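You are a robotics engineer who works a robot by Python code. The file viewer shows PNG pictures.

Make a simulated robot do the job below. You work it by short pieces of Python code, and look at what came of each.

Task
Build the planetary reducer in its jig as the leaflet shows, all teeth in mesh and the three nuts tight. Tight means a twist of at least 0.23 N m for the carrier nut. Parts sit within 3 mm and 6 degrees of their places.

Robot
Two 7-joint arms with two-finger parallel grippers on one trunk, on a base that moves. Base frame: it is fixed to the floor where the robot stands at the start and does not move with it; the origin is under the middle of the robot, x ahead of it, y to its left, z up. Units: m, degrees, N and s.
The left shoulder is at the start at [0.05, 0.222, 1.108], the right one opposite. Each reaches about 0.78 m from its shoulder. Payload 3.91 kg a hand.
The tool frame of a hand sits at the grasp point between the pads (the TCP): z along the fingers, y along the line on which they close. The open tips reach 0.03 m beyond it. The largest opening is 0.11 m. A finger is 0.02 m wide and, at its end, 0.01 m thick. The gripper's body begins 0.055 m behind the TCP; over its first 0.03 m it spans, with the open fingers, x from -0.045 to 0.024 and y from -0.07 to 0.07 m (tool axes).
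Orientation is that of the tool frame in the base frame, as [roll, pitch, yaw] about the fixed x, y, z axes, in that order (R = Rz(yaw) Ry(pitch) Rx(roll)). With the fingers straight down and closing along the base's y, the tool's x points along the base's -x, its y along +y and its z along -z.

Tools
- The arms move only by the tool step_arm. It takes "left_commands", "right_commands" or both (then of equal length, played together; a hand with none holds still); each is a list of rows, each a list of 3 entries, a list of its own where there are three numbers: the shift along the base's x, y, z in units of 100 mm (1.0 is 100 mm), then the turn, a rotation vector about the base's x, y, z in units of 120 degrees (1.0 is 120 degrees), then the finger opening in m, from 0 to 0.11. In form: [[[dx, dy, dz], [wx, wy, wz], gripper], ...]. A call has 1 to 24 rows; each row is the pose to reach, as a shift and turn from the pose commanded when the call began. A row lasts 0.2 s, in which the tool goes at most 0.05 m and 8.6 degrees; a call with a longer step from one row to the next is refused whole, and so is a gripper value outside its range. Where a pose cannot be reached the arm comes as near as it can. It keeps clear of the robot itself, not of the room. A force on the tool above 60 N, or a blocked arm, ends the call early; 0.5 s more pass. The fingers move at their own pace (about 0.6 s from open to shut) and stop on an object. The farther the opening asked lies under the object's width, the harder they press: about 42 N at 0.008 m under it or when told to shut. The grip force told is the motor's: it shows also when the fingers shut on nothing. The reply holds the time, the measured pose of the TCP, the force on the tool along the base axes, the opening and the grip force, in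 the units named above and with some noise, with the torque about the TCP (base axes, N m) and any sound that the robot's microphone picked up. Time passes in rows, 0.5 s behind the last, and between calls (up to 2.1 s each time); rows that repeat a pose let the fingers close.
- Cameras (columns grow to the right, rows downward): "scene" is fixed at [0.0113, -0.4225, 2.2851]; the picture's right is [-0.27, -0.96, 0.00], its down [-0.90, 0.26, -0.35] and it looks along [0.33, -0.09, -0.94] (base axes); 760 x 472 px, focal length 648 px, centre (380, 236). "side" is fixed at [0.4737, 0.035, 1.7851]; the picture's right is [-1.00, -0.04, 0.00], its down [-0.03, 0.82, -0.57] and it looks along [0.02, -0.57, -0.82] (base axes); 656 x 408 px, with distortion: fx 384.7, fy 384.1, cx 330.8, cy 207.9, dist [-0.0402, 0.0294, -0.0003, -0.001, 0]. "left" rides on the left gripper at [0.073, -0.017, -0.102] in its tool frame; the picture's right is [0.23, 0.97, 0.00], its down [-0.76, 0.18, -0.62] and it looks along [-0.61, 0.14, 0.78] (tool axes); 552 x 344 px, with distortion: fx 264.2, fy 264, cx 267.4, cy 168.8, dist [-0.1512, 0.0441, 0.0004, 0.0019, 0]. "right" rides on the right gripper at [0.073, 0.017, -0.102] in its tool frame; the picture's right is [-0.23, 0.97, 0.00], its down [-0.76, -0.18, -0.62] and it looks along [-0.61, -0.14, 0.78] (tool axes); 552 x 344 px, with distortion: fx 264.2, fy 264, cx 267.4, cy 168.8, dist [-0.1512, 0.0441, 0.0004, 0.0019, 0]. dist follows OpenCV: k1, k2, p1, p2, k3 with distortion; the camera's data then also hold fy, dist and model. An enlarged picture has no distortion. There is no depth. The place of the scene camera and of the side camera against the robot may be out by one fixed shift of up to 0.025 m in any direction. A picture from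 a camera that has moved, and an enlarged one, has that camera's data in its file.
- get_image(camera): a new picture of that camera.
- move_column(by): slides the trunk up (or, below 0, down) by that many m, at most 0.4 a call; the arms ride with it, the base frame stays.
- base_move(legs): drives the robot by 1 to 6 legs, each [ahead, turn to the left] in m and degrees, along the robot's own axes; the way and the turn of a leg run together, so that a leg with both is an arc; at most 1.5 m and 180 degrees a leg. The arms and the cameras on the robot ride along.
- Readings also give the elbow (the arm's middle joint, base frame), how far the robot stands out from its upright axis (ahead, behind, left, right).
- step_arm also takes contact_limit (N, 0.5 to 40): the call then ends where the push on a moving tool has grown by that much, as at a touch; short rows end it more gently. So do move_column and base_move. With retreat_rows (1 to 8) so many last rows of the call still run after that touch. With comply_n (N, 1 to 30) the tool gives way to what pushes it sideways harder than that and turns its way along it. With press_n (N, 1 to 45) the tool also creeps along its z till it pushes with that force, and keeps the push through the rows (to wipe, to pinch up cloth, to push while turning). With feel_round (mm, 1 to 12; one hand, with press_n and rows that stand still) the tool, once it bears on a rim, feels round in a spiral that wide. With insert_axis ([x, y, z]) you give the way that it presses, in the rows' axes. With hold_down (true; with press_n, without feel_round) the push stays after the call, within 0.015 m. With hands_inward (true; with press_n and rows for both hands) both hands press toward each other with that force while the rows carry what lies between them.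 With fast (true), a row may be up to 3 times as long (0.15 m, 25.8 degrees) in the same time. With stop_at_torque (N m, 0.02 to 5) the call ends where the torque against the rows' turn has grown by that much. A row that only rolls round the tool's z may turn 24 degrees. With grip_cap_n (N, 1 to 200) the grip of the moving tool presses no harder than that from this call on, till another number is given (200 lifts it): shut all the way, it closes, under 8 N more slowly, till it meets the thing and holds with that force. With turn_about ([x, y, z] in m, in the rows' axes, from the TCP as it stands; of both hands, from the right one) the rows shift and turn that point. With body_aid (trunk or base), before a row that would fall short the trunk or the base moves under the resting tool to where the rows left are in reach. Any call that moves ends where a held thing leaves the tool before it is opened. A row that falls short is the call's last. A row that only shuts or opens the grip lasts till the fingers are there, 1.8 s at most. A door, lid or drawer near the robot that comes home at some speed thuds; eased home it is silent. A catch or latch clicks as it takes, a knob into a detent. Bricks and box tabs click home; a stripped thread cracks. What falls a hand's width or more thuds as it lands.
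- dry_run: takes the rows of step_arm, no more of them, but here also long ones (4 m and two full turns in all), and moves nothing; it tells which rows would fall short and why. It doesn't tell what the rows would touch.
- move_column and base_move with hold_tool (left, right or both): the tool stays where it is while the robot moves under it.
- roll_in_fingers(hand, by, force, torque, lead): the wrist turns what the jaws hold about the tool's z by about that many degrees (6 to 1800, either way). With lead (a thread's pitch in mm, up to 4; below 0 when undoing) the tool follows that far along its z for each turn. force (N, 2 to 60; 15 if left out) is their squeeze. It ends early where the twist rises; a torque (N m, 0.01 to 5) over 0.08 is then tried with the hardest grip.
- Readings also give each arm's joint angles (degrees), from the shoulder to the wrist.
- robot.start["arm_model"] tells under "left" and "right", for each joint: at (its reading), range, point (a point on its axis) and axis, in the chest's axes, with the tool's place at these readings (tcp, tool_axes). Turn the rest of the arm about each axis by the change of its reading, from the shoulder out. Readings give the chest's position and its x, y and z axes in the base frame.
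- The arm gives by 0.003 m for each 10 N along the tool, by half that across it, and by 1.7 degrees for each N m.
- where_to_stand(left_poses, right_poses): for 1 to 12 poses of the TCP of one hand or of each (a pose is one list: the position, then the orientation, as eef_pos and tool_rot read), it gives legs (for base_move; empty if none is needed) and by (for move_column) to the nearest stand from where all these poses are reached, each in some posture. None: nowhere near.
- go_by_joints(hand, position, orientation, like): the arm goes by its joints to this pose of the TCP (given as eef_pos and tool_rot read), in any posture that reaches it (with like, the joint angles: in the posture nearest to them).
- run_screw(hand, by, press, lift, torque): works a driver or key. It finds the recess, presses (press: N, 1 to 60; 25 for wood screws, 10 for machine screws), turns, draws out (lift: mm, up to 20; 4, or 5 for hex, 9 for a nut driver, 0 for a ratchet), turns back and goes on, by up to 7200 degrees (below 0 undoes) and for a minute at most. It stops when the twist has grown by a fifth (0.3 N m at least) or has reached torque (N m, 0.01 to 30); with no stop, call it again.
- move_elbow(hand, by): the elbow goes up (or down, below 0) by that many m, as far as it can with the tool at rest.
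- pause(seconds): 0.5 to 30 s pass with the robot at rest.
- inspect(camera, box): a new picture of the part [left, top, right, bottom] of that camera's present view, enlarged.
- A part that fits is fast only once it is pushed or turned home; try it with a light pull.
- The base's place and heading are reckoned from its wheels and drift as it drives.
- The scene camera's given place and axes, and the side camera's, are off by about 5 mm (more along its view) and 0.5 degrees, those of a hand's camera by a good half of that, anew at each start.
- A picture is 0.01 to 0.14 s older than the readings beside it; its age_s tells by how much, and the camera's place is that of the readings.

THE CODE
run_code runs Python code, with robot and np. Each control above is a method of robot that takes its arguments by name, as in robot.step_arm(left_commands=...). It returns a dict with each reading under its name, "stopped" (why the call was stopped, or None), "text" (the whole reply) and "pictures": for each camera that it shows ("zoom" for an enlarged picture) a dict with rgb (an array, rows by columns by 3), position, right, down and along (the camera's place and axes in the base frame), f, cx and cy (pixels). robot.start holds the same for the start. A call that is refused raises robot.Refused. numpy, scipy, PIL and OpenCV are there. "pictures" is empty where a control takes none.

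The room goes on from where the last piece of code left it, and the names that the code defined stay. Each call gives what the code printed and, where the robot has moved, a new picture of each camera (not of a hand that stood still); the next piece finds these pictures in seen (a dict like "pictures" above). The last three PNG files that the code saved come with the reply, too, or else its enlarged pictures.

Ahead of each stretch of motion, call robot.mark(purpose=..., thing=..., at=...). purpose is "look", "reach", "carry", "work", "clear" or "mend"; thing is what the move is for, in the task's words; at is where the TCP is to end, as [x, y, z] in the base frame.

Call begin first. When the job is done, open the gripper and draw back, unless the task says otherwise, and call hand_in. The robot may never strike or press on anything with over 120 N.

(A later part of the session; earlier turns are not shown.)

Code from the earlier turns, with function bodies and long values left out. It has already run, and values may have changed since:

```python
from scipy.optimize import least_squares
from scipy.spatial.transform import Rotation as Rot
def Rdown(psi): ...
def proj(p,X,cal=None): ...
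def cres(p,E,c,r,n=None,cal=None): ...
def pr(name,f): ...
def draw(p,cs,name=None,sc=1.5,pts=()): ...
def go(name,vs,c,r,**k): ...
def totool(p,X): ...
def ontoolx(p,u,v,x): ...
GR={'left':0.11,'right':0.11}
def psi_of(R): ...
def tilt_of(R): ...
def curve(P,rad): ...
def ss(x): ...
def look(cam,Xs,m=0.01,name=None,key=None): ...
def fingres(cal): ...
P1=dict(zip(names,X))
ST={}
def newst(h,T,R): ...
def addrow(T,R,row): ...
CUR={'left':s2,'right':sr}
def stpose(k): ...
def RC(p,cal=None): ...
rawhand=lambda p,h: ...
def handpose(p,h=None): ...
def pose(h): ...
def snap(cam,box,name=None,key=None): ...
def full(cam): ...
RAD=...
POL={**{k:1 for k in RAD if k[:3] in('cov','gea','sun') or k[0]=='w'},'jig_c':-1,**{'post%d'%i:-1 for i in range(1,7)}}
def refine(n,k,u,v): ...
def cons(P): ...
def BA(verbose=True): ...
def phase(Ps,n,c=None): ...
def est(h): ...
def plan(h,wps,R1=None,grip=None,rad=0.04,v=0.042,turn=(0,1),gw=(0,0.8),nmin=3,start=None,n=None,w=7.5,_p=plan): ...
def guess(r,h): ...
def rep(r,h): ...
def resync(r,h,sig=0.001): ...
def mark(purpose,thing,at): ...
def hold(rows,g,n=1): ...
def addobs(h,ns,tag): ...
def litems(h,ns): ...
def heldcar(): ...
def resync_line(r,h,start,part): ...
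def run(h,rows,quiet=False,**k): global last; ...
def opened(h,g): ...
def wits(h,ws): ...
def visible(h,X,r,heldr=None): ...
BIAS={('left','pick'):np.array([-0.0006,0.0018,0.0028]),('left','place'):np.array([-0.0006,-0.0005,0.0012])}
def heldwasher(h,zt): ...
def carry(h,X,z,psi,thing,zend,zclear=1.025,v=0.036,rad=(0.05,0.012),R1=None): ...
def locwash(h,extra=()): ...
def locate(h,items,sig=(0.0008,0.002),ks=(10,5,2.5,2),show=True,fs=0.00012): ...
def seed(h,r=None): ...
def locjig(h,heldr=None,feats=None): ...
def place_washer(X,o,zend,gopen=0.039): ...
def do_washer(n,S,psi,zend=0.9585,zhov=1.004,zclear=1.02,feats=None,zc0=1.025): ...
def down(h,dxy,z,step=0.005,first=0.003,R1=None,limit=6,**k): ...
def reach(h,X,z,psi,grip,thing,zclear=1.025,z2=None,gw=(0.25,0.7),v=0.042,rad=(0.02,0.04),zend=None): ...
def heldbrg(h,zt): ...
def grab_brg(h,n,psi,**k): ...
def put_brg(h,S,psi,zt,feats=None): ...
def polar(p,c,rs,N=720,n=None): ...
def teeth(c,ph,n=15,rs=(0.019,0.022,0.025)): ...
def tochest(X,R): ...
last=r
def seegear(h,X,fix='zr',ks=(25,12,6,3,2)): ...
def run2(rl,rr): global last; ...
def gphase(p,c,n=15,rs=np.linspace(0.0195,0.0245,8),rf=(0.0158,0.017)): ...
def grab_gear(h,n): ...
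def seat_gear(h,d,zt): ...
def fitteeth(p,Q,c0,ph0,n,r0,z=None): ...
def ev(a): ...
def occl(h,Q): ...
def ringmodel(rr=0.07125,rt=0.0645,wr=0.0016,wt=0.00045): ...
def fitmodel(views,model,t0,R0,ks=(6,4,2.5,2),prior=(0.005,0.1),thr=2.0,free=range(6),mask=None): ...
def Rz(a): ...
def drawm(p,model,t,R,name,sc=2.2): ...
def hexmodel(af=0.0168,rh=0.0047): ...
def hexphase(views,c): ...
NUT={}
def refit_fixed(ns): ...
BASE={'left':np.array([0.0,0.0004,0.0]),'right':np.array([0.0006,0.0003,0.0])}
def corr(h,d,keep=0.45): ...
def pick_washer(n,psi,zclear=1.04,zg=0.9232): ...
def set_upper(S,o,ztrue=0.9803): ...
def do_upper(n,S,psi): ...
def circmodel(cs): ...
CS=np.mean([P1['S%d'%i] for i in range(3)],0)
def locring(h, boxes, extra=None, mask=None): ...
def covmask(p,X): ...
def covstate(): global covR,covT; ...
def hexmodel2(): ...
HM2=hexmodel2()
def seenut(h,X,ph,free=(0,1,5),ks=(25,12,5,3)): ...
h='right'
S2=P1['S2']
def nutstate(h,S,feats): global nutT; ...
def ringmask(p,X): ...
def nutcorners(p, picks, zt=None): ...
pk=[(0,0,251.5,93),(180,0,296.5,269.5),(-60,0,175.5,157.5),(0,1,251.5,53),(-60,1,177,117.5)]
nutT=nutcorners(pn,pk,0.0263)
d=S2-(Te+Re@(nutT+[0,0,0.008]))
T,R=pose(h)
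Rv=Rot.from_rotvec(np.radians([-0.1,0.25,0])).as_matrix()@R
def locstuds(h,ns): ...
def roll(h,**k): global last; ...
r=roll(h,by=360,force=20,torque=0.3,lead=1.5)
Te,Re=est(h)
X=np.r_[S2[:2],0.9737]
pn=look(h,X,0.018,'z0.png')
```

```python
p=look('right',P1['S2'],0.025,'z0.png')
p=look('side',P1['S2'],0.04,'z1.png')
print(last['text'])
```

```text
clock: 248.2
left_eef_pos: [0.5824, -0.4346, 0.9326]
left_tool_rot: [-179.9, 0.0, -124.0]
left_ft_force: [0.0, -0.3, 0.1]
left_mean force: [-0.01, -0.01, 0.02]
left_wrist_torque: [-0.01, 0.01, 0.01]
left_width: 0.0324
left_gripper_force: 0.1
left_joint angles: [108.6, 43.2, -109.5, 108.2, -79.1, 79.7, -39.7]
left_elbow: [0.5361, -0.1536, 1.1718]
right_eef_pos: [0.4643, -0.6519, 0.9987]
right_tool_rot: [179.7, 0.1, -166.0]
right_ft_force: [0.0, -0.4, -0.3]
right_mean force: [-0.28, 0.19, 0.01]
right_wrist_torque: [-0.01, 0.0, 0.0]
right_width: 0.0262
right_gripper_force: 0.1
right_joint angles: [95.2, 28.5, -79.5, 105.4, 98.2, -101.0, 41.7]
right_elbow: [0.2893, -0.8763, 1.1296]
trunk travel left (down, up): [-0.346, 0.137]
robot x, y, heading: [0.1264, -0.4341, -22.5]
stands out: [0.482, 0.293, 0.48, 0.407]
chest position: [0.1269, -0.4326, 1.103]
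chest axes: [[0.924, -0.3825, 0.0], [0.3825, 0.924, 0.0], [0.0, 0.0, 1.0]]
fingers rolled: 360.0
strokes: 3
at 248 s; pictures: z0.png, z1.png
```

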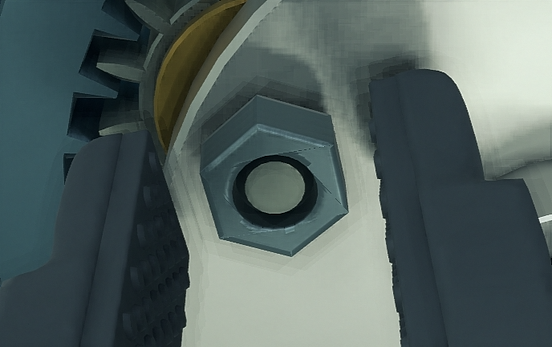

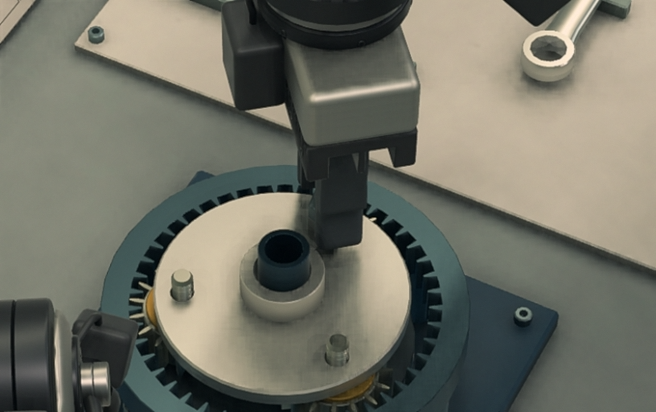

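```python
mark('work','carrier nut',[0.4657,-0.6523,0.995])
r=roll('right',by=1440,force=20,torque=0.32,lead=1.5)
print(r['text'])
p=look('right',P1['S2'],0.025,'z0.png')
```

```text
right t 313.3 stop: None CMD [ 0.4639 -0.6517  0.9958] psi -96.37 read-CMD [0. 0. 0.] [0. 0. 0.] F [-0.4, -0.3, -0.8] M [-0.01, 0.01, -0.04] w 0.0265 g 0.2 q [  80.   24.  -62.  106.   87. -115.  153.]
   > fingers rolled: 1190.0
   > strokes: 8
clock: 313.3
left_eef_pos: [0.5824, -0.4346, 0.9326]
left_tool_rot: [-179.9, 0.0, -124.0]
left_ft_force: [0.0, -0.2, 0.4]
left_mean force: [-0.22, 0.22, -0.09]
left_wrist_torque: [0.0, 0.03, 0.0]
left_width: 0.0324
left_gripper_force: 0.0
left_joint angles: [108.8, 43.2, -109.4, 108.2, -79.0, 79.9, -39.8]
left_elbow: [0.5319, -0.1544, 1.1695]
right_eef_pos: [0.4633, -0.6516, 0.9963]
right_tool_rot: [179.6, -0.8, 83.7]
right_ft_force: [-0.4, -0.3, -0.8]
right_mean force: [-0.03, 0.21, -0.03]
right_wrist_torque: [-0.01, 0.01, -0.04]
right_width: 0.0265
right_gripper_force: 0.2
right_joint angles: [79.8, 24.2, -61.5, 106.0, 87.4, -114.9, 152.8]
right_elbow: [0.2998, -0.8591, 1.0598]
trunk travel left (down, up): [-0.345, 0.137]
robot x, y, heading: [0.1264, -0.4341, -22.5]
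stands out: [0.482, 0.293, 0.48, 0.394]
chest position: [0.1267, -0.4319, 1.1014]
chest axes: [[0.924, -0.3825, 0.0], [0.3825, 0.924, 0.0], [0.0, 0.0, 1.0]]
fingers rolled: 1190.0
strokes: 8
at 313 s; pictures: scene, right, side, z0.png
```

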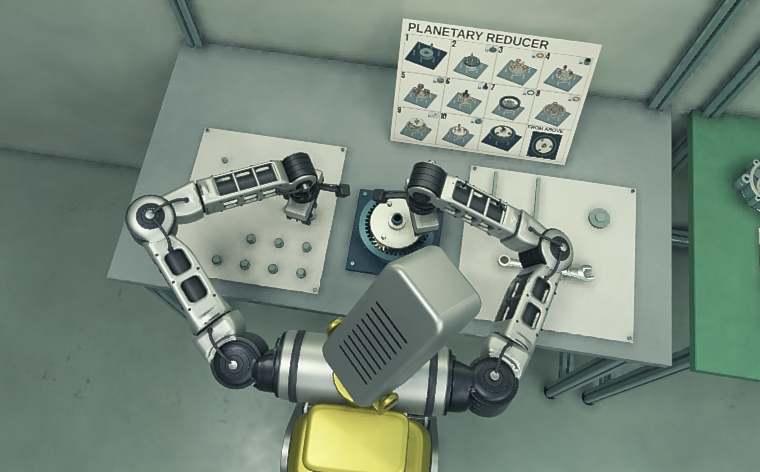

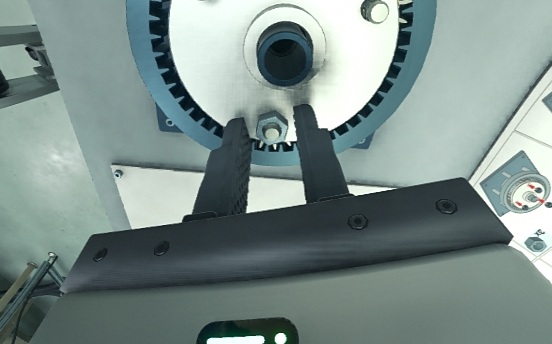

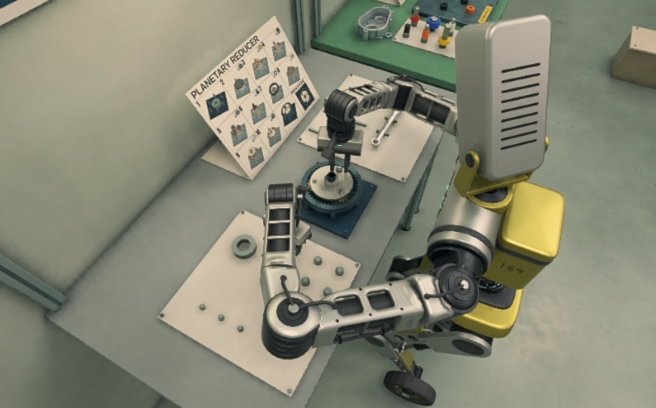

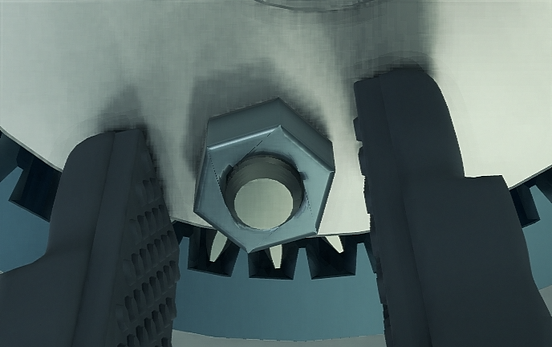

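```python
print([k for k in r.keys()])
r=roll('right',by=360,force=20,torque=0.32,lead=1.5)
print(r['text'])
p=look('right',P1['S2'],0.025,'z0.png')
```

```text
['stopped', 'text', 'clock', 'left_eef_pos', 'left_tool_rot', 'left_ft_force', 'left_mean force', 'left_wrist_torque', 'left_width', 'left_gripper_force', 'left_joint angles', 'left_elbow', 'right_eef_pos', 'right_tool_rot', 'right_ft_force', 'right_mean force', 'right_wrist_torque', 'right_width', 'right_gripper_force', 'right_joint angles', 'right_elbow', 'trunk travel left (down, up)', 'robot x, y, heading', 'stands out', 'chest position', 'chest axes', 'fingers rolled', 'strokes', 'pictures']
right t 340.3 stop: None CMD [ 0.4645 -0.6527  0.9946] psi -96.47 read-CMD [0. 0. 0.] [0. 0. 0.] F [0.1, -0.4, 0.8] M [0.02, -0.01, -0.03] w 0.0299 g 0.1 q [  80.   24.  -62.  106.   87. -115.  153.]
   > fingers rolled: 360.0
   > strokes: 3
clock: 340.3
left_eef_pos: [0.5824, -0.4346, 0.9326]
left_tool_rot: [-179.9, 0.0, -124.0]
left_ft_force: [0.6, 0.1, -0.7]
left_mean force: [0.09, -0.13, -0.11]
left_wrist_torque: [0.01, -0.01, -0.02]
left_width: 0.0324
left_gripper_force: 0.1
left_joint angles: [109.0, 43.2, -109.3, 108.2, -78.7, 80.2, -39.8]
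left_elbow: [0.5333, -0.1537, 1.1695]
right_eef_pos: [0.4646, -0.6525, 0.9949]
right_tool_rot: [179.5, -0.2, 83.5]
right_ft_force: [0.1, -0.4, 0.8]
right_mean force: [-0.95, 0.05, -0.19]
right_wrist_torque: [0.02, -0.01, -0.03]
right_width: 0.0299
right_gripper_force: 0.1
right_joint angles: [80.4, 24.0, -62.0, 105.8, 87.4, -115.1, 152.9]
right_elbow: [0.301, -0.8587, 1.0624]
trunk travel left (down, up): [-0.343, 0.139]
robot x, y, heading: [0.1264, -0.4341, -22.5]
stands out: [0.482, 0.293, 0.48, 0.394]
chest position: [0.1263, -0.4322, 1.0991]
chest axes: [[0.924, -0.3825, 0.0], [0.3825, 0.924, 0.0], [0.0, 0.0, 1.0]]
fingers rolled: 360.0
strokes: 3
at 340 s; pictures: scene, right, side, z0.png
```

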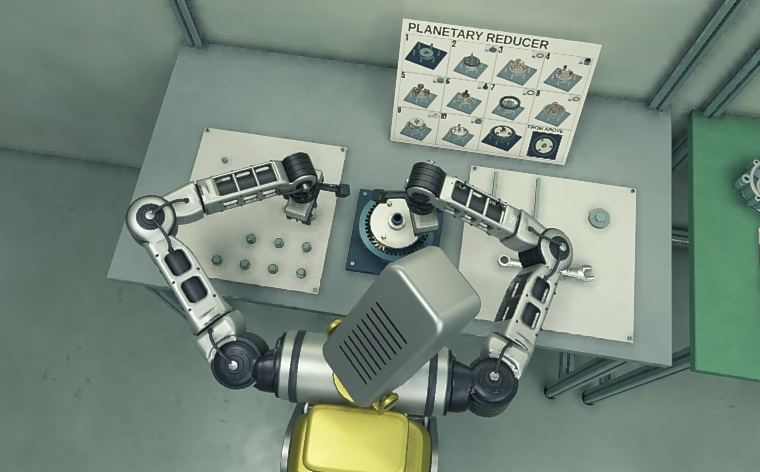

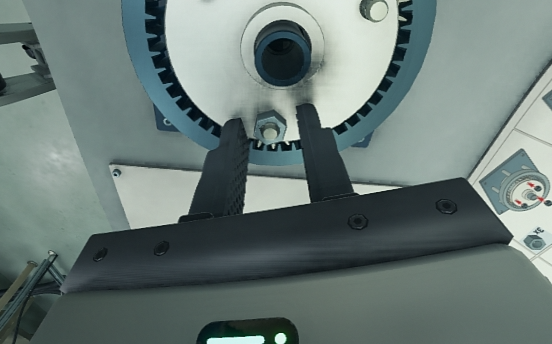

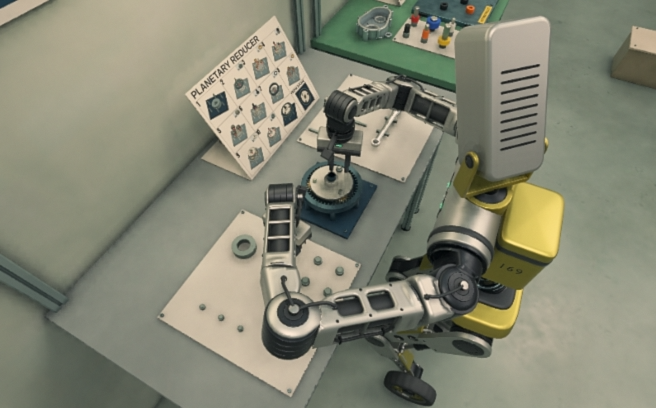

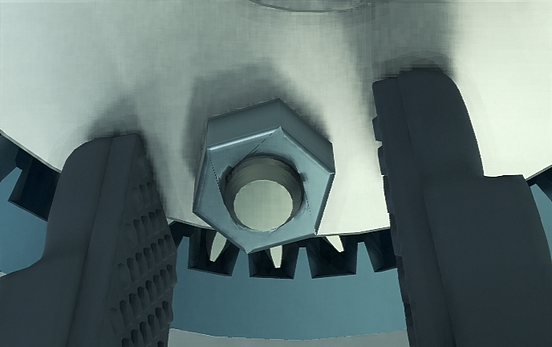

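```python
p=look('right',P1['S2']-[0,0,0.004],0.013,'z0.png');pn=p
print(p['f'],p['cx'],p['cy'],p['position'])
q=look('side',P1['S2'],0.01,'z1.png')
q=look('left',P1['S2'],0.01,'z2.png')
print(r['text'][-300:])
```

```text
1560.4 243.3 423.6 [ 0.489  -0.5825  1.0966]
, -0.8587, 1.0624]
trunk travel left (down, up): [-0.343, 0.139]
robot x, y, heading: [0.1264, -0.4341, -22.5]
stands out: [0.482, 0.293, 0.48, 0.394]
chest position: [0.1263, -0.4322, 1.0991]
chest axes: [[0.924, -0.3825, 0.0], [0.3825, 0.924, 0.0], [0.0, 0.0, 1.0]]
fingers rolled: 360.0
strokes: 3
at 340 s; pictures: z0.png, z1.png, z2.png
```

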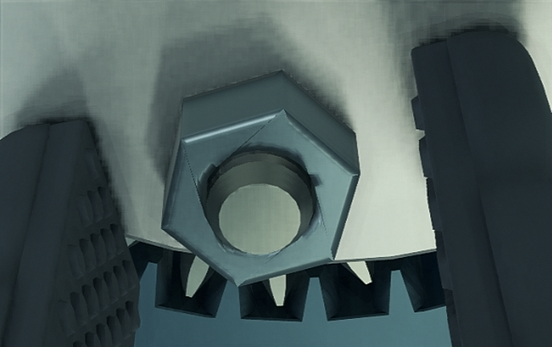

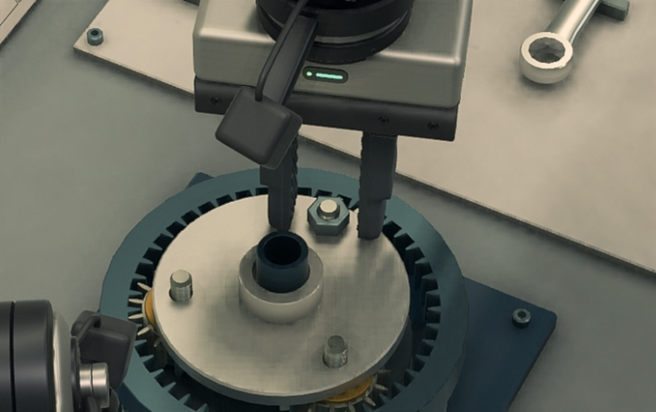

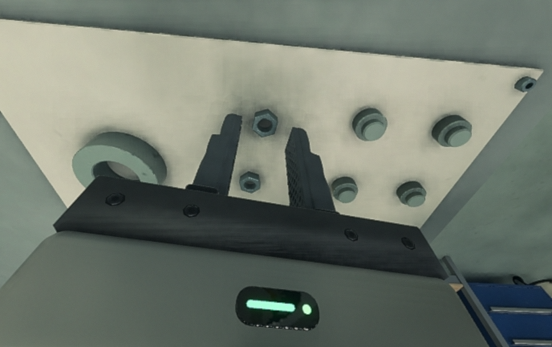

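```python
print([ (j['range']) for j in robot.start['arm_model']['right']['joints']] if 'joints' in robot.start['arm_model']['right'] else robot.start['arm_model']['right'])
locstuds('right',['S0','SUN'])
print(est('right')[0],psi_of(est('right')[1]),tilt_of(est('right')[1]))
```

```text
{'at': [10.15, 112.55, 12.71, 107.99, 119.21, -103.71, 22.03], 'range': [[-66.0, 170.0], [-23.0, 147.0], [-147.0, 147.0], [2.0, 144.0], [-164.0, 164.0], [-115.0, 115.0], [-172.0, 172.0]], 'point': [[0.05, -0.1578, 0.0], [0.05, -0.2222, 0.0], [0.044, -0.3047, 0.0337], [0.0484, -0.4954, 0.1198], [0.1358, -0.4788, 0.1511], [0.312, -0.4072, 0.1976], [0.312, -0.4072, 0.1426]], 'axis': [[0.0, -1.0, 0.0], [-0.9844, 0.0, -0.1762], [-0.0676, -0.9235, 0.3775], [-0.3753, 0.3741, 0.848], [0.9001, 0.3654, 0.2372], [0.3762, -0.9265, -0.0002], [0.0001, 0.0003, -1.0]], 'slides': [False, False, False, False, False, False, False], 'tcp': [0.312, -0.4072, 0.0076], 'tool_axes': [[-1.0, -0.0012, -0.0001], [-0.0012, 1.0, 0.0003], [0.0001, 0.0003, -1.0]]}
loc right [ 2.06  0.58 -1.33] [0.04 0.05 0.14] med px [0.38, 0.3] feat off [0.2 0.2]
[ 0.4665 -0.6521  0.9933] -96.33738729883315 [0.3707 0.1734]
at 340 s; pictures: 1050_zoom.png, 1052_zoom.png
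```

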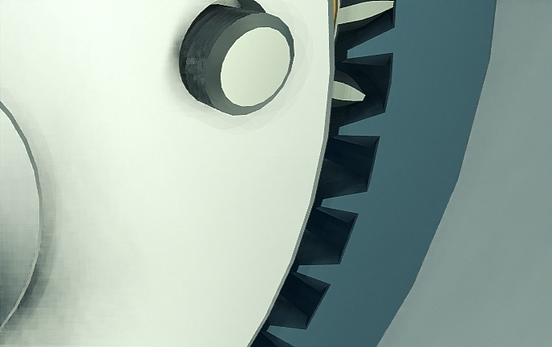

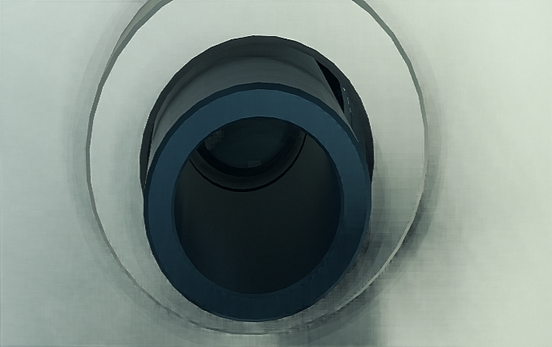

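```python
locstuds('right',['S0','SUN','S2'])
print(est('right')[0])
def nutfit(p,picks,S,h0=0.0084):
    # picks: (k, bottom?, u, v); corner k at angle a+60k (world), nut axis on the stud S
    def f(x):
        return np.concatenate([proj(p,np.array([S[0]+x[2],S[1]+x[3],x[0]])+ev(x[1]+60*k)*0.009815+[0,0,-0.0005 if not b else -h0+0.0005])[0]-[u,v] for k,b,u,v in picks]+[[x[2]/0.0001,x[3]/0.0001]])
    best=min([least_squares(f,[0.969,a,0,0],x_scale=[1e-3,1,1e-3,1e-3]) for a in range(0,360,60)],key=lambda s:s.cost)
    print('nut top %.4f corner angle %.1f'%(best.x[0],best.x[1]),(best.x[2:]*1000).round(2),np.abs(best.fun).round(1));return best.x
pk=[(0,0,183,140),(-1,0,284,110),(-2,0,358,175),(-3,0,333,258),(-4,0,240,285),(-5,0,163,227),(-1,1,283,71),(0,1,183,98),(-2,1,356,133)]
x=nutfit(pn,pk,P1['S2'])
print(proj(pn,P1['S2']))
print('flat normal', (x[1]+30)%60, 'finger axis',(psi_of(est('right')[1])+90)%60)
im=pn['rgb'];from PIL import Image
Image.fromarray(np.clip(im.astype(float)*1.8,0,255).astype('uint8')).crop((130,40,400,310)).resize((810,810),Image.LANCZOS).save('z0.png')
```

```text
loc right [ 2.12  0.74 -0.45] [0.01 0.07 0.21] med px [0.07, 0.31, 0.11] feat off [0.24 0.15 0.09]
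[ 0.4666 -0.6519  0.9942]
nut top 0.9681 corner angle 118.2 [ 0.   -0.13] [1.6 2.6 0.1 2.3 2.8 2.7 1.5 1.8 2.  0.6 1.2 0.6 0.8 0.4 0.6 2.3 0.1 1.4 0.  1.3]
[[260.1264 219.9484]]
flat normal 28.167372854040053 finger axis 53.73635217817555
at 340 s; pictures: z0.png
```

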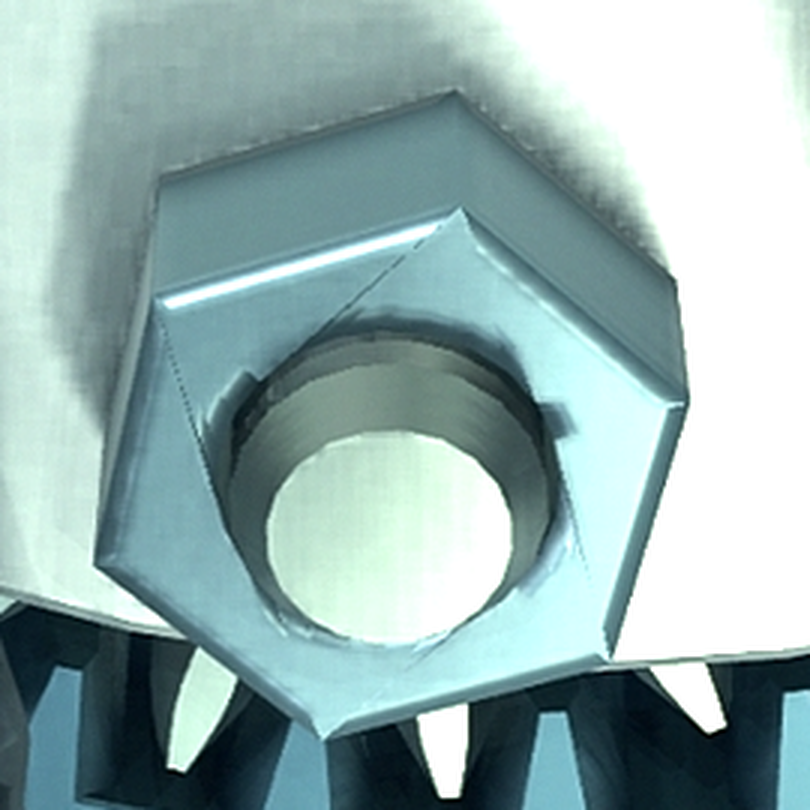

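```python
import os,glob
print(os.getcwd());fs=sorted(glob.glob('*zoom*'))[-20:];print(fs)
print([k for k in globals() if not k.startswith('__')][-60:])
```

```text
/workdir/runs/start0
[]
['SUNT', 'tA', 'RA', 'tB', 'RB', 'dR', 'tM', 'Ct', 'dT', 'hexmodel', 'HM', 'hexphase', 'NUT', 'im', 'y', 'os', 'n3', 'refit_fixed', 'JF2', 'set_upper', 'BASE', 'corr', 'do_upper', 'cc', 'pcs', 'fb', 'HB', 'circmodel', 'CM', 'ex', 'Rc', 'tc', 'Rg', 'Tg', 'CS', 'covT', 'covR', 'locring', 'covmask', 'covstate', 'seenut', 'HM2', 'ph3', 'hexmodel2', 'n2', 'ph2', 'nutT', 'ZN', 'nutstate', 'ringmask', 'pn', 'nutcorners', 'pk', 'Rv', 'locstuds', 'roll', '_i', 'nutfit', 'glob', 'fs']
at 340 s; pictures: none, as the robot has not moved
```

```python
h='right'
T,R=pose(h);Te,Re=est(h);d=P1['S2']-Te;d[2]=0.0003
print(d)
mark('work','carrier nut',[0.4657,-0.6523,0.995])
R1=Rdown(-61.8)
rv=np.degrees(Rot.from_matrix(R1@R.T).as_rotvec())/120
rows=[[list(map(float,d*10*s)),list(map(float,rv*s)),0.025] for s in (0.12,0.34,0.56,0.78,0.95,1.0)]
rows=hold(rows,0.0,1)
r=run(h,rows)
p=look('right',P1['S2']-[0,0,0.004],0.02,'z0.png')
```

```text
[-0.0009 -0.0004  0.0003]
right t 342.3 stop: None CMD [ 0.4635 -0.653   0.9949] psi -61.80 read-CMD [ 0.7 -0.4 -0.2] [ 0.2  0.1 -0.1] F [3.6, 1.6, 0.4] M [0.06, -0.05, -0.06] w 0.0162 g 41.2 q [  94.   29.  -78.  106.   97. -102.  118.]
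at 342 s; pictures: scene, right, side, z0.png
```

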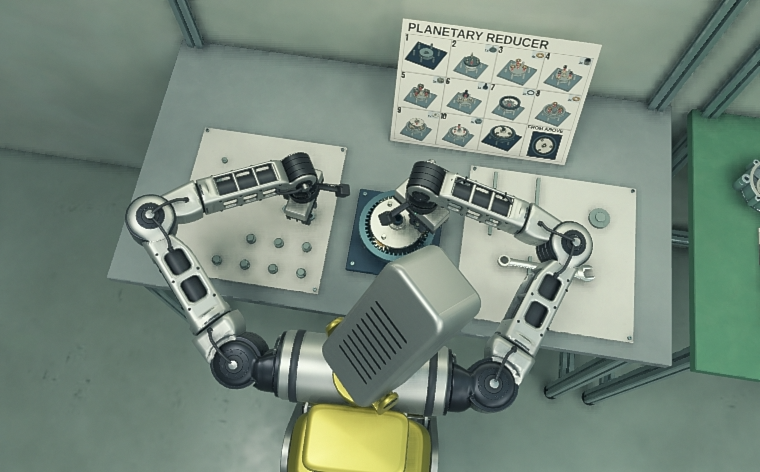

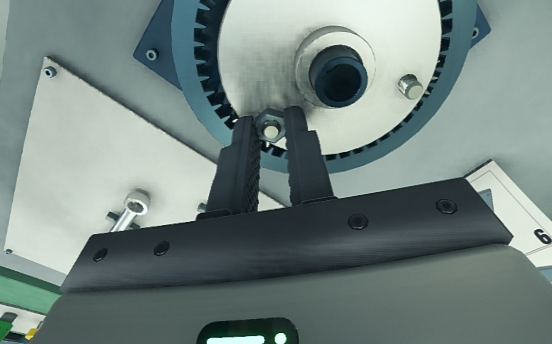

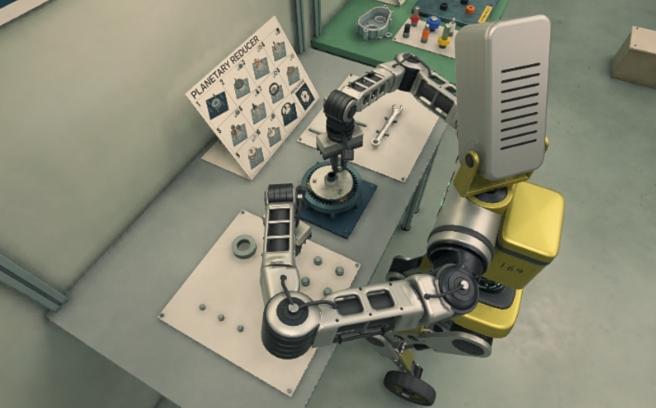

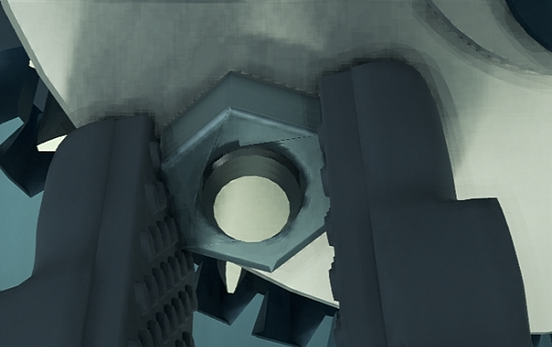

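```python
def twist(h,deg,n,tq):
    global last
    rows=[[[0,0,0],[0,0,float(-deg*(i+1)/n/120)],0.0] for i in range(n)]
    p0=psi_of(pose(h)[1])
    r=robot.step_arm(**{h+'_commands':rows},stop_at_torque=tq);last=r;GR[h]=0.0
    resync(r,h);rep(r,h);print('turned',p0-psi_of(pose(h)[1]));return r
r=twist('right',20,24,0.34)
print(r['text'][:400])
p=look('right',P1['S2']-[0,0,0.004],0.02,'z0.png')
```

```text
right t 344.2 stop: stopped in row 5 (right hand): the torque grew by the amount asked; the commanded pose is now the measured one CMD [ 0.4643 -0.6535  0.9951] psi -64.04 read-CMD [0. 0. 0.] [0. 0. 0.] F [0.0, 0.3, 0.0] M [-0.03, -0.07, -0.06] w 0.0162 g 41.8 q [  94.   29.  -78.  106.   97. -102.  120.]
   > stopped in row 5 (right hand): the torque grew by the amount asked; the commanded pose is now the measured one
turned 2.2426796706712224
clock: 344.2
left_eef_pos: [0.5824, -0.4347, 0.9326]
left_tool_rot: [-179.9, 0.0, -124.0]
left_ft_force: [0.0, -0.6, -0.2]
left_wrist_torque: [0.03, 0.01, 0.02]
left_width: 0.0324
left_gripper_force: 0.1
left_joint angles: [109.1, 43.1, -109.9, 108.2, -78.8, 79.6, -39.8]
left_elbow: [0.5319, -0.1539, 1.1718]
right_eef_pos: [0.4634, -0.6537, 0.9953]
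right_tool_rot: [179.9, -0.1, 116.0]
right_ft_for
at 344 s; pictures: scene, side, z0.png
```

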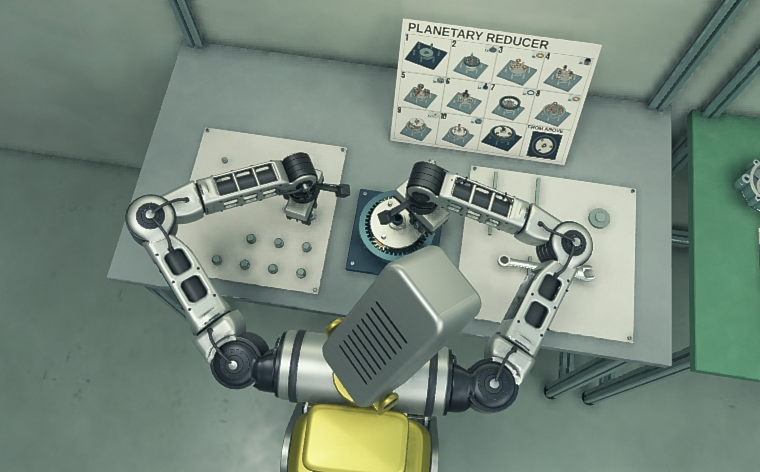

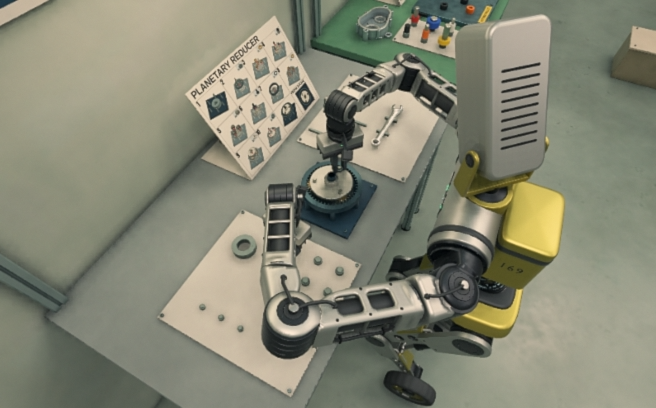

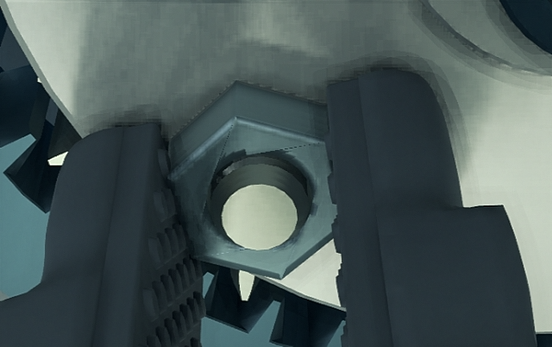

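```python
def lean(h,deg):
    rows=[[[0,0,0],[0,0,float(-deg*s/120)],0.0] for s in (0.5,1,1,1)]
    r=run(h,rows);return r
r=lean('right',1.0)
print([robot.get_image(camera='right').get('right_wrist_torque') for _ in range(3)])
```

```text
right t 345.1 stop: None CMD [ 0.4643 -0.6535  0.9951] psi -65.04 read-CMD [-0.8  0.1 -0.1] [ 0.1 -0.   0.6] F [-0.3, -0.4, 2.8] M [0.04, -0.06, 0.33] w 0.0162 g 41.9 q [  93.   29.  -78.  106.   97. -102.  120.]
[None, None, None]
at 345 s; pictures: scene, side
```

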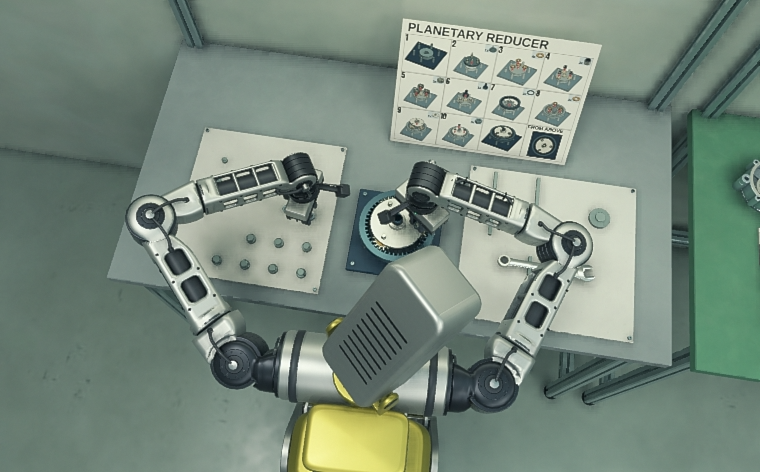

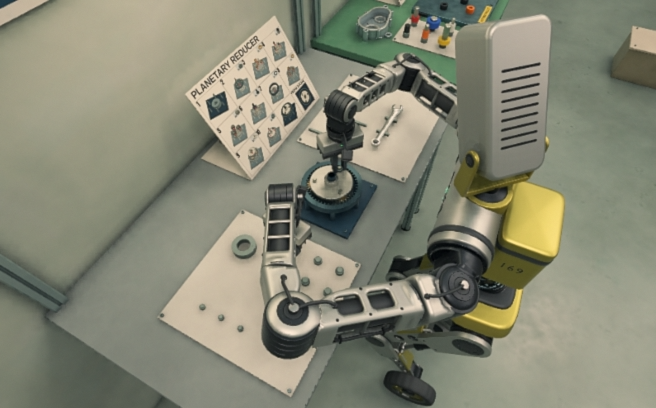

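```python
h='right';T,R=pose(h);PARK_R=np.array([0.344,-0.849,1.10])
mark('clear','carrier nut',list(PARK_R))
rw=plan(h,[[T[0],T[1],1.075],PARK_R],Rdown(-22.5),grip=0.026,rad=0.035,v=0.042,gw=(0,0.01),turn=(0.3,0.95))
rows=opened(h,0.026)+rw
print(len(rows),robot.dry_run(right_commands=rows)['text'][:200])
r=run(h,rows)
seed('left')
p,t,Rn,o=seenut('left',NUT['nut2'][0],NUT['nut2'][1])
print(est('left')[0],pose('left')[0])
q=look('side',CS if len(CS)==3 else P1['C'],0.04,'z1.png')
```

```text
14 every row is in reach
right t 348.5 stop: None CMD [ 0.344 -0.849  1.1  ] psi -22.50 read-CMD [-0.1 -0.5  0.3] [0.1 0.1 0.2] F [0.3, -0.7, -0.2] M [-0.02, -0.01, -0.04] w 0.0259 g 0.0 q [ 116.   66.  -83.  109.  111. -114.   49.]
fit [ 0.5821 -0.4349  0.892 ] tilt [0. 0.] yaw 20.87 n 40 inl 0.4 med 1.19
nut in tool [ 0.1116  0.0259 40.6656] flats -5.167747487300474
[ 0.5822 -0.4348  0.9327] [ 0.5825 -0.4363  0.932 ]
at 349 s; pictures: scene, right, side, z1.png
```

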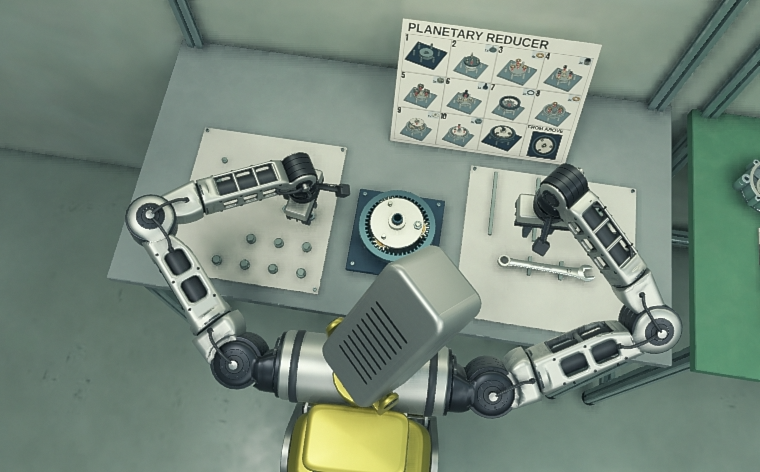

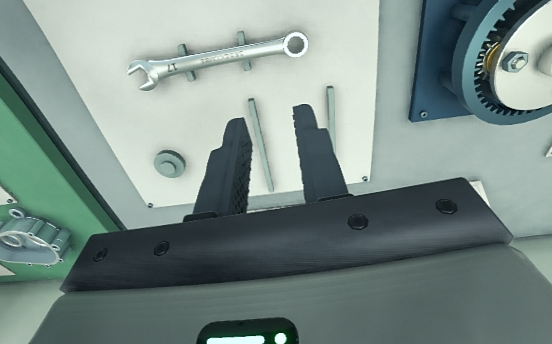

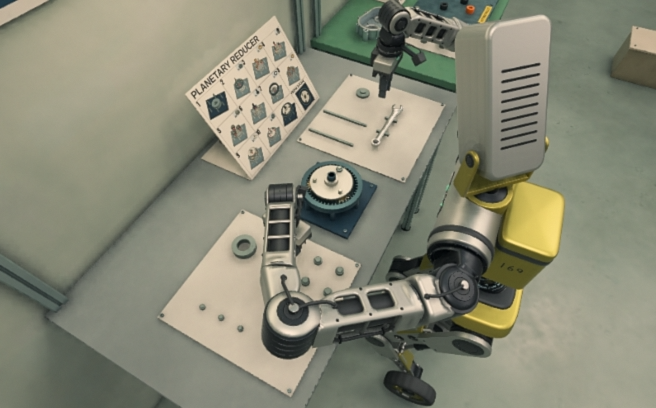

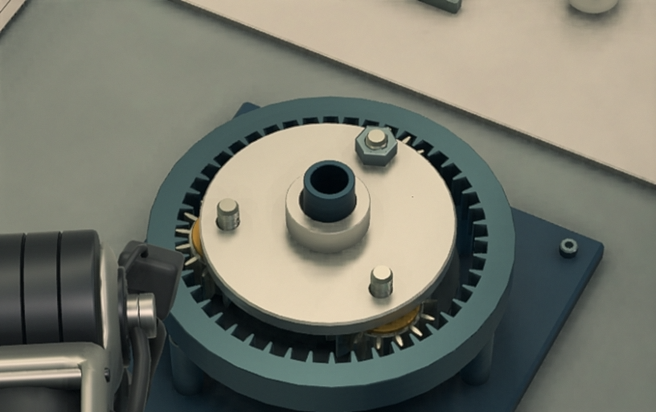

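```python
p=look('left',[0.5821,-0.4349,0.890],0.014,'z0.png');pn=p
im=p['rgb'];Image.fromarray(np.clip(im.astype(float)*1.6,0,255).astype('uint8')).resize((1104,int(im.shape[0]*2)),Image.LANCZOS).save('z0.png')
print(proj(p,[t+ev(20.87+30+60*k)*0.009815-[0,0,0.0005] for k in range(6)])*2)
```

```text
[[497.2845 528.0201]
 [673.1807 496.4053]
 [734.3323 341.1427]
 [610.195  210.7989]
 [423.2877 246.6745]
 [371.847  408.4334]]
at 349 s; pictures: z0.png
```

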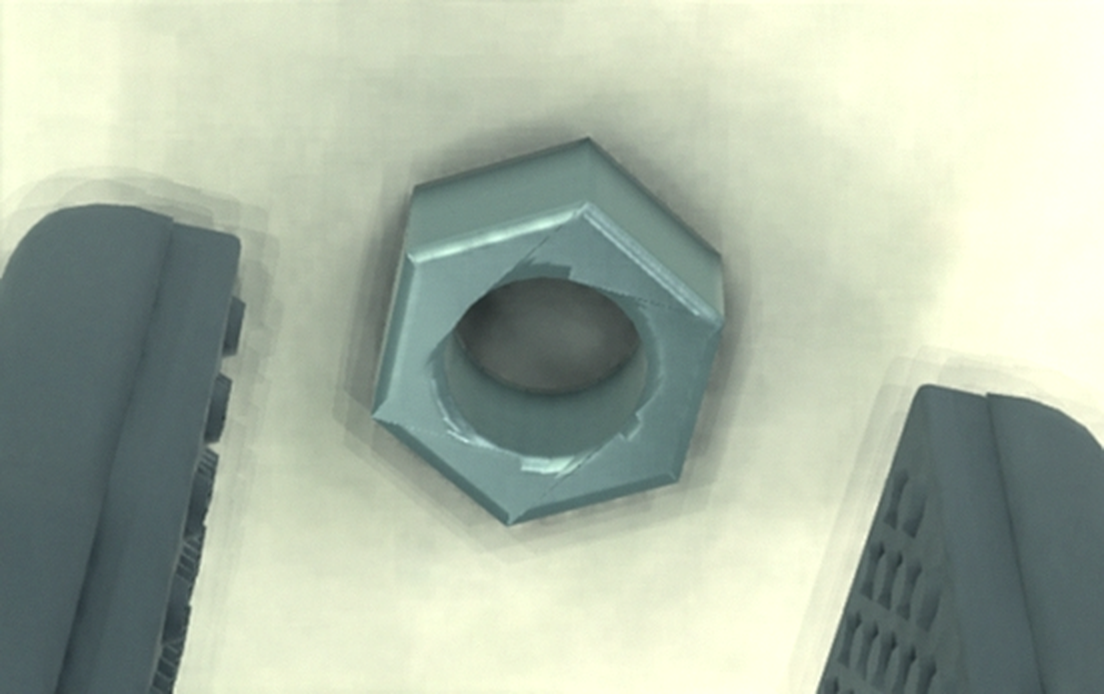

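```python
def nutfree(p,picks,z,h0=0.0084,X0=None):
    def f(x):
        return np.concatenate([proj(p,np.array([x[0],x[1],z])+ev(x[2]+60*k)*0.009815+[0,0,-0.0003 if not b else -h0+0.0003])[0]-[u,v] for k,b,u,v in picks])
    best=min([least_squares(f,[X0[0],X0[1],a],x_scale=[1e-3,1e-3,1]) for a in range(0,360,60)],key=lambda s:s.cost)
    t=np.array([best.x[0],best.x[1],z]);o=totool(p,t)
    print('nut',t,'flat normal %.1f'%((best.x[2]+30)%60),'in tool',o*1000,'res',np.abs(best.fun).max().round(1));return t,(best.x[2]+30)%60,o
pk=[(0,0,510,526),(1,0,679,482),(2,0,724,327),(3,0,587,203),(4,0,408,256),(5,0,371,416),(3,1,589,137),(4,1,414,186),(2,1,720,254)]
pk=[(k,b,u/2-0.25,v/2-0.25) for k,b,u,v in pk]
t,ph,o=nutfree(pn,pk,0.892,X0=t)
print(est('left')[0],psi_of(est('left')[1]),ST[CUR['left']]['d'],BASE)
```

```text
nut [ 0.5823 -0.4353  0.892 ] flat normal 25.9 in tool [ 0.411  -0.3563 40.6659] res 2.3
[ 0.5822 -0.4348  0.9327] 56.041767400855065 [-0.0003  0.0015  0.0007 -0.0005 -0.0005  0.0007] {'left': array([0.    , 0.0004, 0.    ]), 'right': array([0.0006, 0.0003, 0.    ])}
at 349 s; pictures: none, as the robot has not moved
```

```python
h='left';Te,Re=est(h);d=corr(h,t-Te);print(d)
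T,R=pose(h);mark('reach','carrier nut',[t[0],t[1],0.918])
dz=0.9177-T[2]
rows=[[[float(d[0]*10*s),float(d[1]*10*s),float(dz*10*s)],[0,0,0],0.025] for s in (0.45,0.85,1.0)]
r=run(h,rows);seed(h)
p=look('left',[t[0],t[1],0.890],0.014);pn=p
im=p['rgb'];Image.fromarray(np.clip(im.astype(float)*1.6,0,255).astype('uint8')).resize((1104,int(im.shape[0]*2)),Image.LANCZOS).save('z0.png')
print(proj(p,[t+ev(ph+30+60*k)*0.009815-[0,0,0.0003] for k in range(6)])*2,est(h)[0])
```

```text
[-0.0001  0.0001 -0.0403]
left t 349.6 stop: None CMD [ 0.5824 -0.4363  0.9177] psi 56.00 read-CMD [-0.8  1.9 -0. ] [ 0. -0.  0.] F [-0.8, -0.5, 0.3] M [-0.02, 0.0, 0.0] w 0.0248 g 0.1 q [ 108.   43. -111.  108.  -80.   78.  -40.]
[[510.6181 544.2029]
 [696.8219 497.0674]
 [746.2126 328.9183]
 [597.0078 202.0213]
 [399.1176 255.9081]
 [362.432  429.6111]] [ 0.5816 -0.4343  0.9177]
at 350 s; pictures: scene, left, side, z0.png
```

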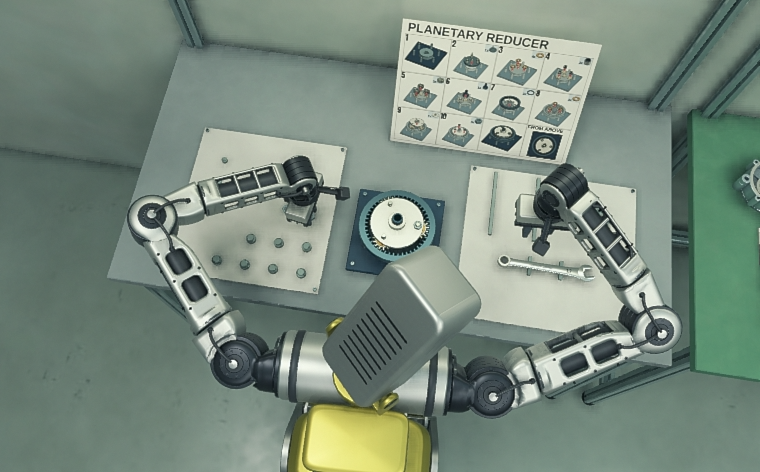

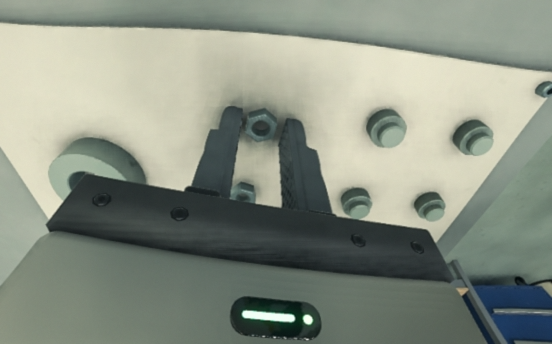

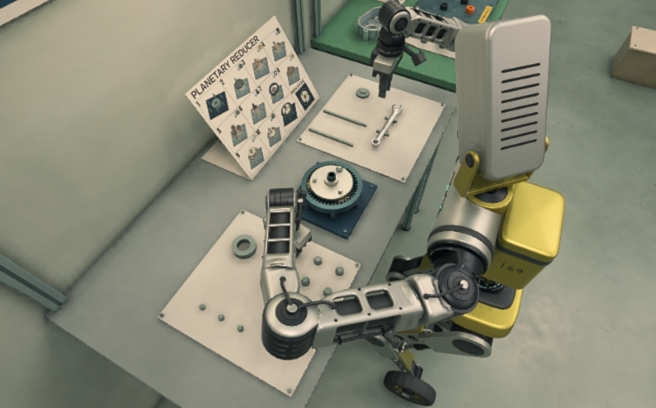

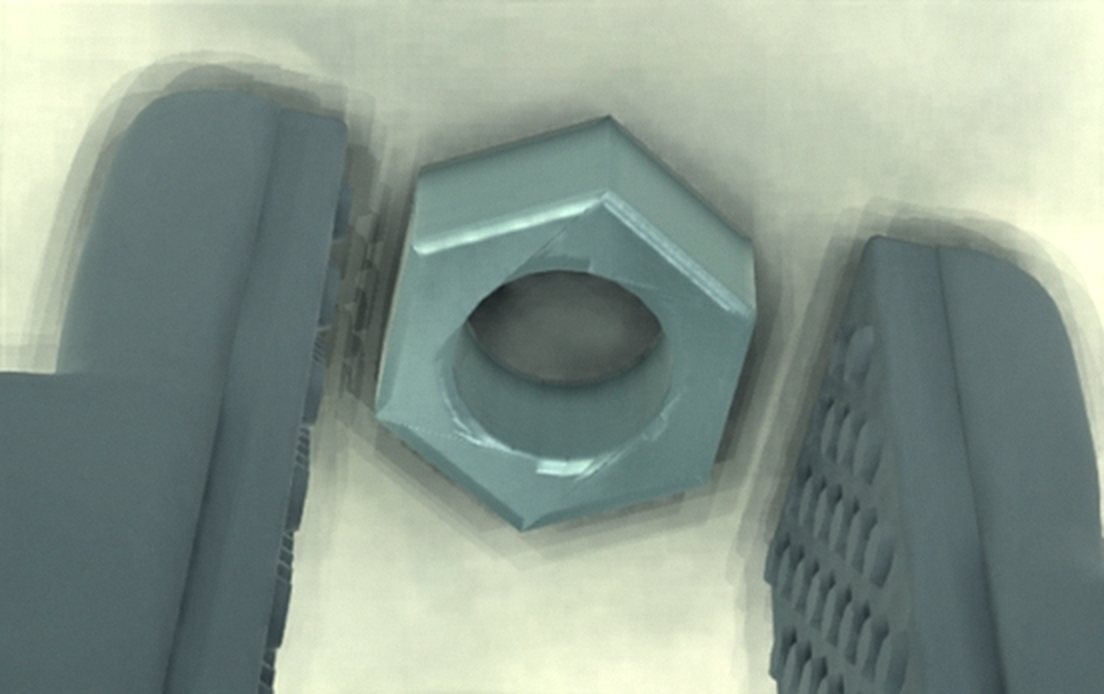

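```python
pk=[(0,0,524,531),(1,0,709,485),(2,0,756,316),(3,0,605,190),(4,0,412,246),(5,0,375,415),(3,1,610,116),(4,1,420,169),(2,1,753,240)]
pk=[(k,b,u/2-0.25,v/2-0.25) for k,b,u,v in pk]
t,ph,o=nutfree(pn,pk,0.892,X0=t);oN=o.copy()
h='left'
T,R=pose(h);c=np.array([P1['S0'][0],P1['S0'][1],1.009])-BIAS[h,'place']
for ps in (56,30):
    rw=plan(h,[[T[0],T[1],1.037],[c[0],c[1],1.042],c],Rdown(ps),rad=[0.05,0.012],v=0.036,turn=(0.15,0.85))
    print(ps,len(rw),robot.dry_run(left_commands=rw)['text'][:300])
```

```text
nut [ 0.5815 -0.4358  0.892 ] flat normal 26.1 in tool [ 1.2755 -0.7582 25.6993] res 1.9
56 14 every row is in reach
30 14 every row is in reach
at 350 s; pictures: scene, side
```

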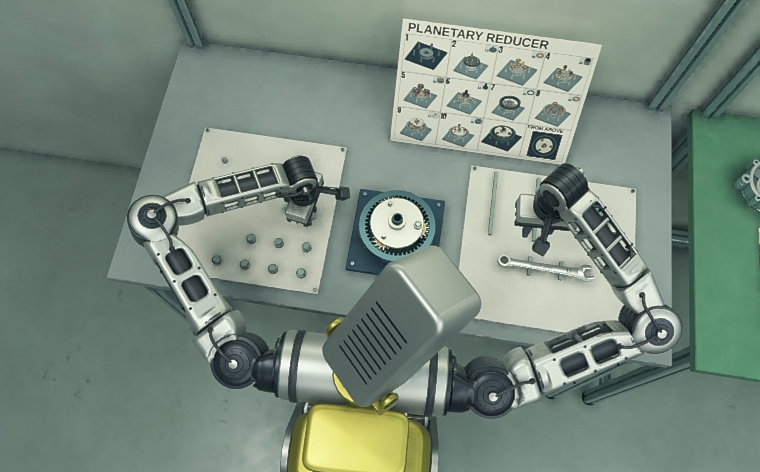

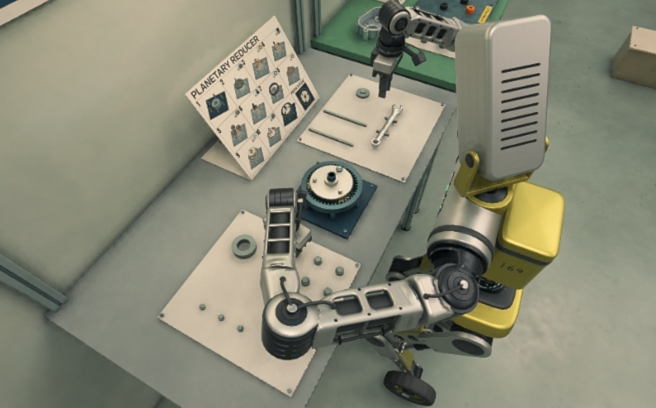

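```python
h='left'
sh=[-0.001,-0.013,0.001]
r=run(h,[[sh,[0,0,0],0.025],[sh,[0,0,0],0.025],[sh,[0,0,0],0.0]]) if False else run(h,[[sh,[0,0,0],0.025],[sh,[0,0,0],0.0]])
seed(h);print(est(h)[0],'pre-close nut in tool',est(h)[1].T@(t-est(h)[0])*1000)
assert 0.014<r['left_width']<0.018
r=carry(h,P1['S0'],1.009,56,'carrier nut',1.001,zclear=1.042)
locstuds(h,['SUN','S1']);print(est(h)[0],tilt_of(est(h)[1]))
Te,Re=est(h)
p=look(h,Te+Re@np.array([0,0,0.032]),0.015);pn=p
im=p['rgb'];Image.fromarray(np.clip(im.astype(float)*1.6,0,255).astype('uint8')).resize((1104,int(im.shape[0]*2)),Image.LANCZOS).save('z0.png')
q=look('side',P1['S0'],0.01,'z1.png')
```

```text
left t 350.2 stop: None CMD [ 0.5823 -0.4376  0.9178] psi 56.00 read-CMD [-0.9  2.4  0.3] [ 0.  -0.1  0.1] F [0.3, -0.1, 0.3] M [-0.02, -0.03, 0.0] w 0.0158 g 42.5 q [ 108.   43. -111.  108.  -80.   78.  -39.]
[ 0.5815 -0.4352  0.9181] pre-close nut in tool [ 0.4839 -0.3541 26.0531]
left t 353.4 stop: None CMD [ 0.5298 -0.609   1.0093] psi 56.00 read-CMD [0.6 1.8 1.4] [-0.  -0.1  0.1] F [0.3, 0.0, 0.2] M [0.03, 0.01, 0.02] w 0.0158 g 42.0 q [ 113.   10. -102.   84.  -67.   86.  -31.]
loc left [0.98 1.76 0.1 ] [-0.02 -0.07  0.1 ] med px [0.28, 0.8] feat off [0.05 0.04]
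[ 0.5308 -0.6072  1.0094] [ 0.07   -0.0171]
at 353 s; pictures: scene, left, side, z0.png, z1.png
```

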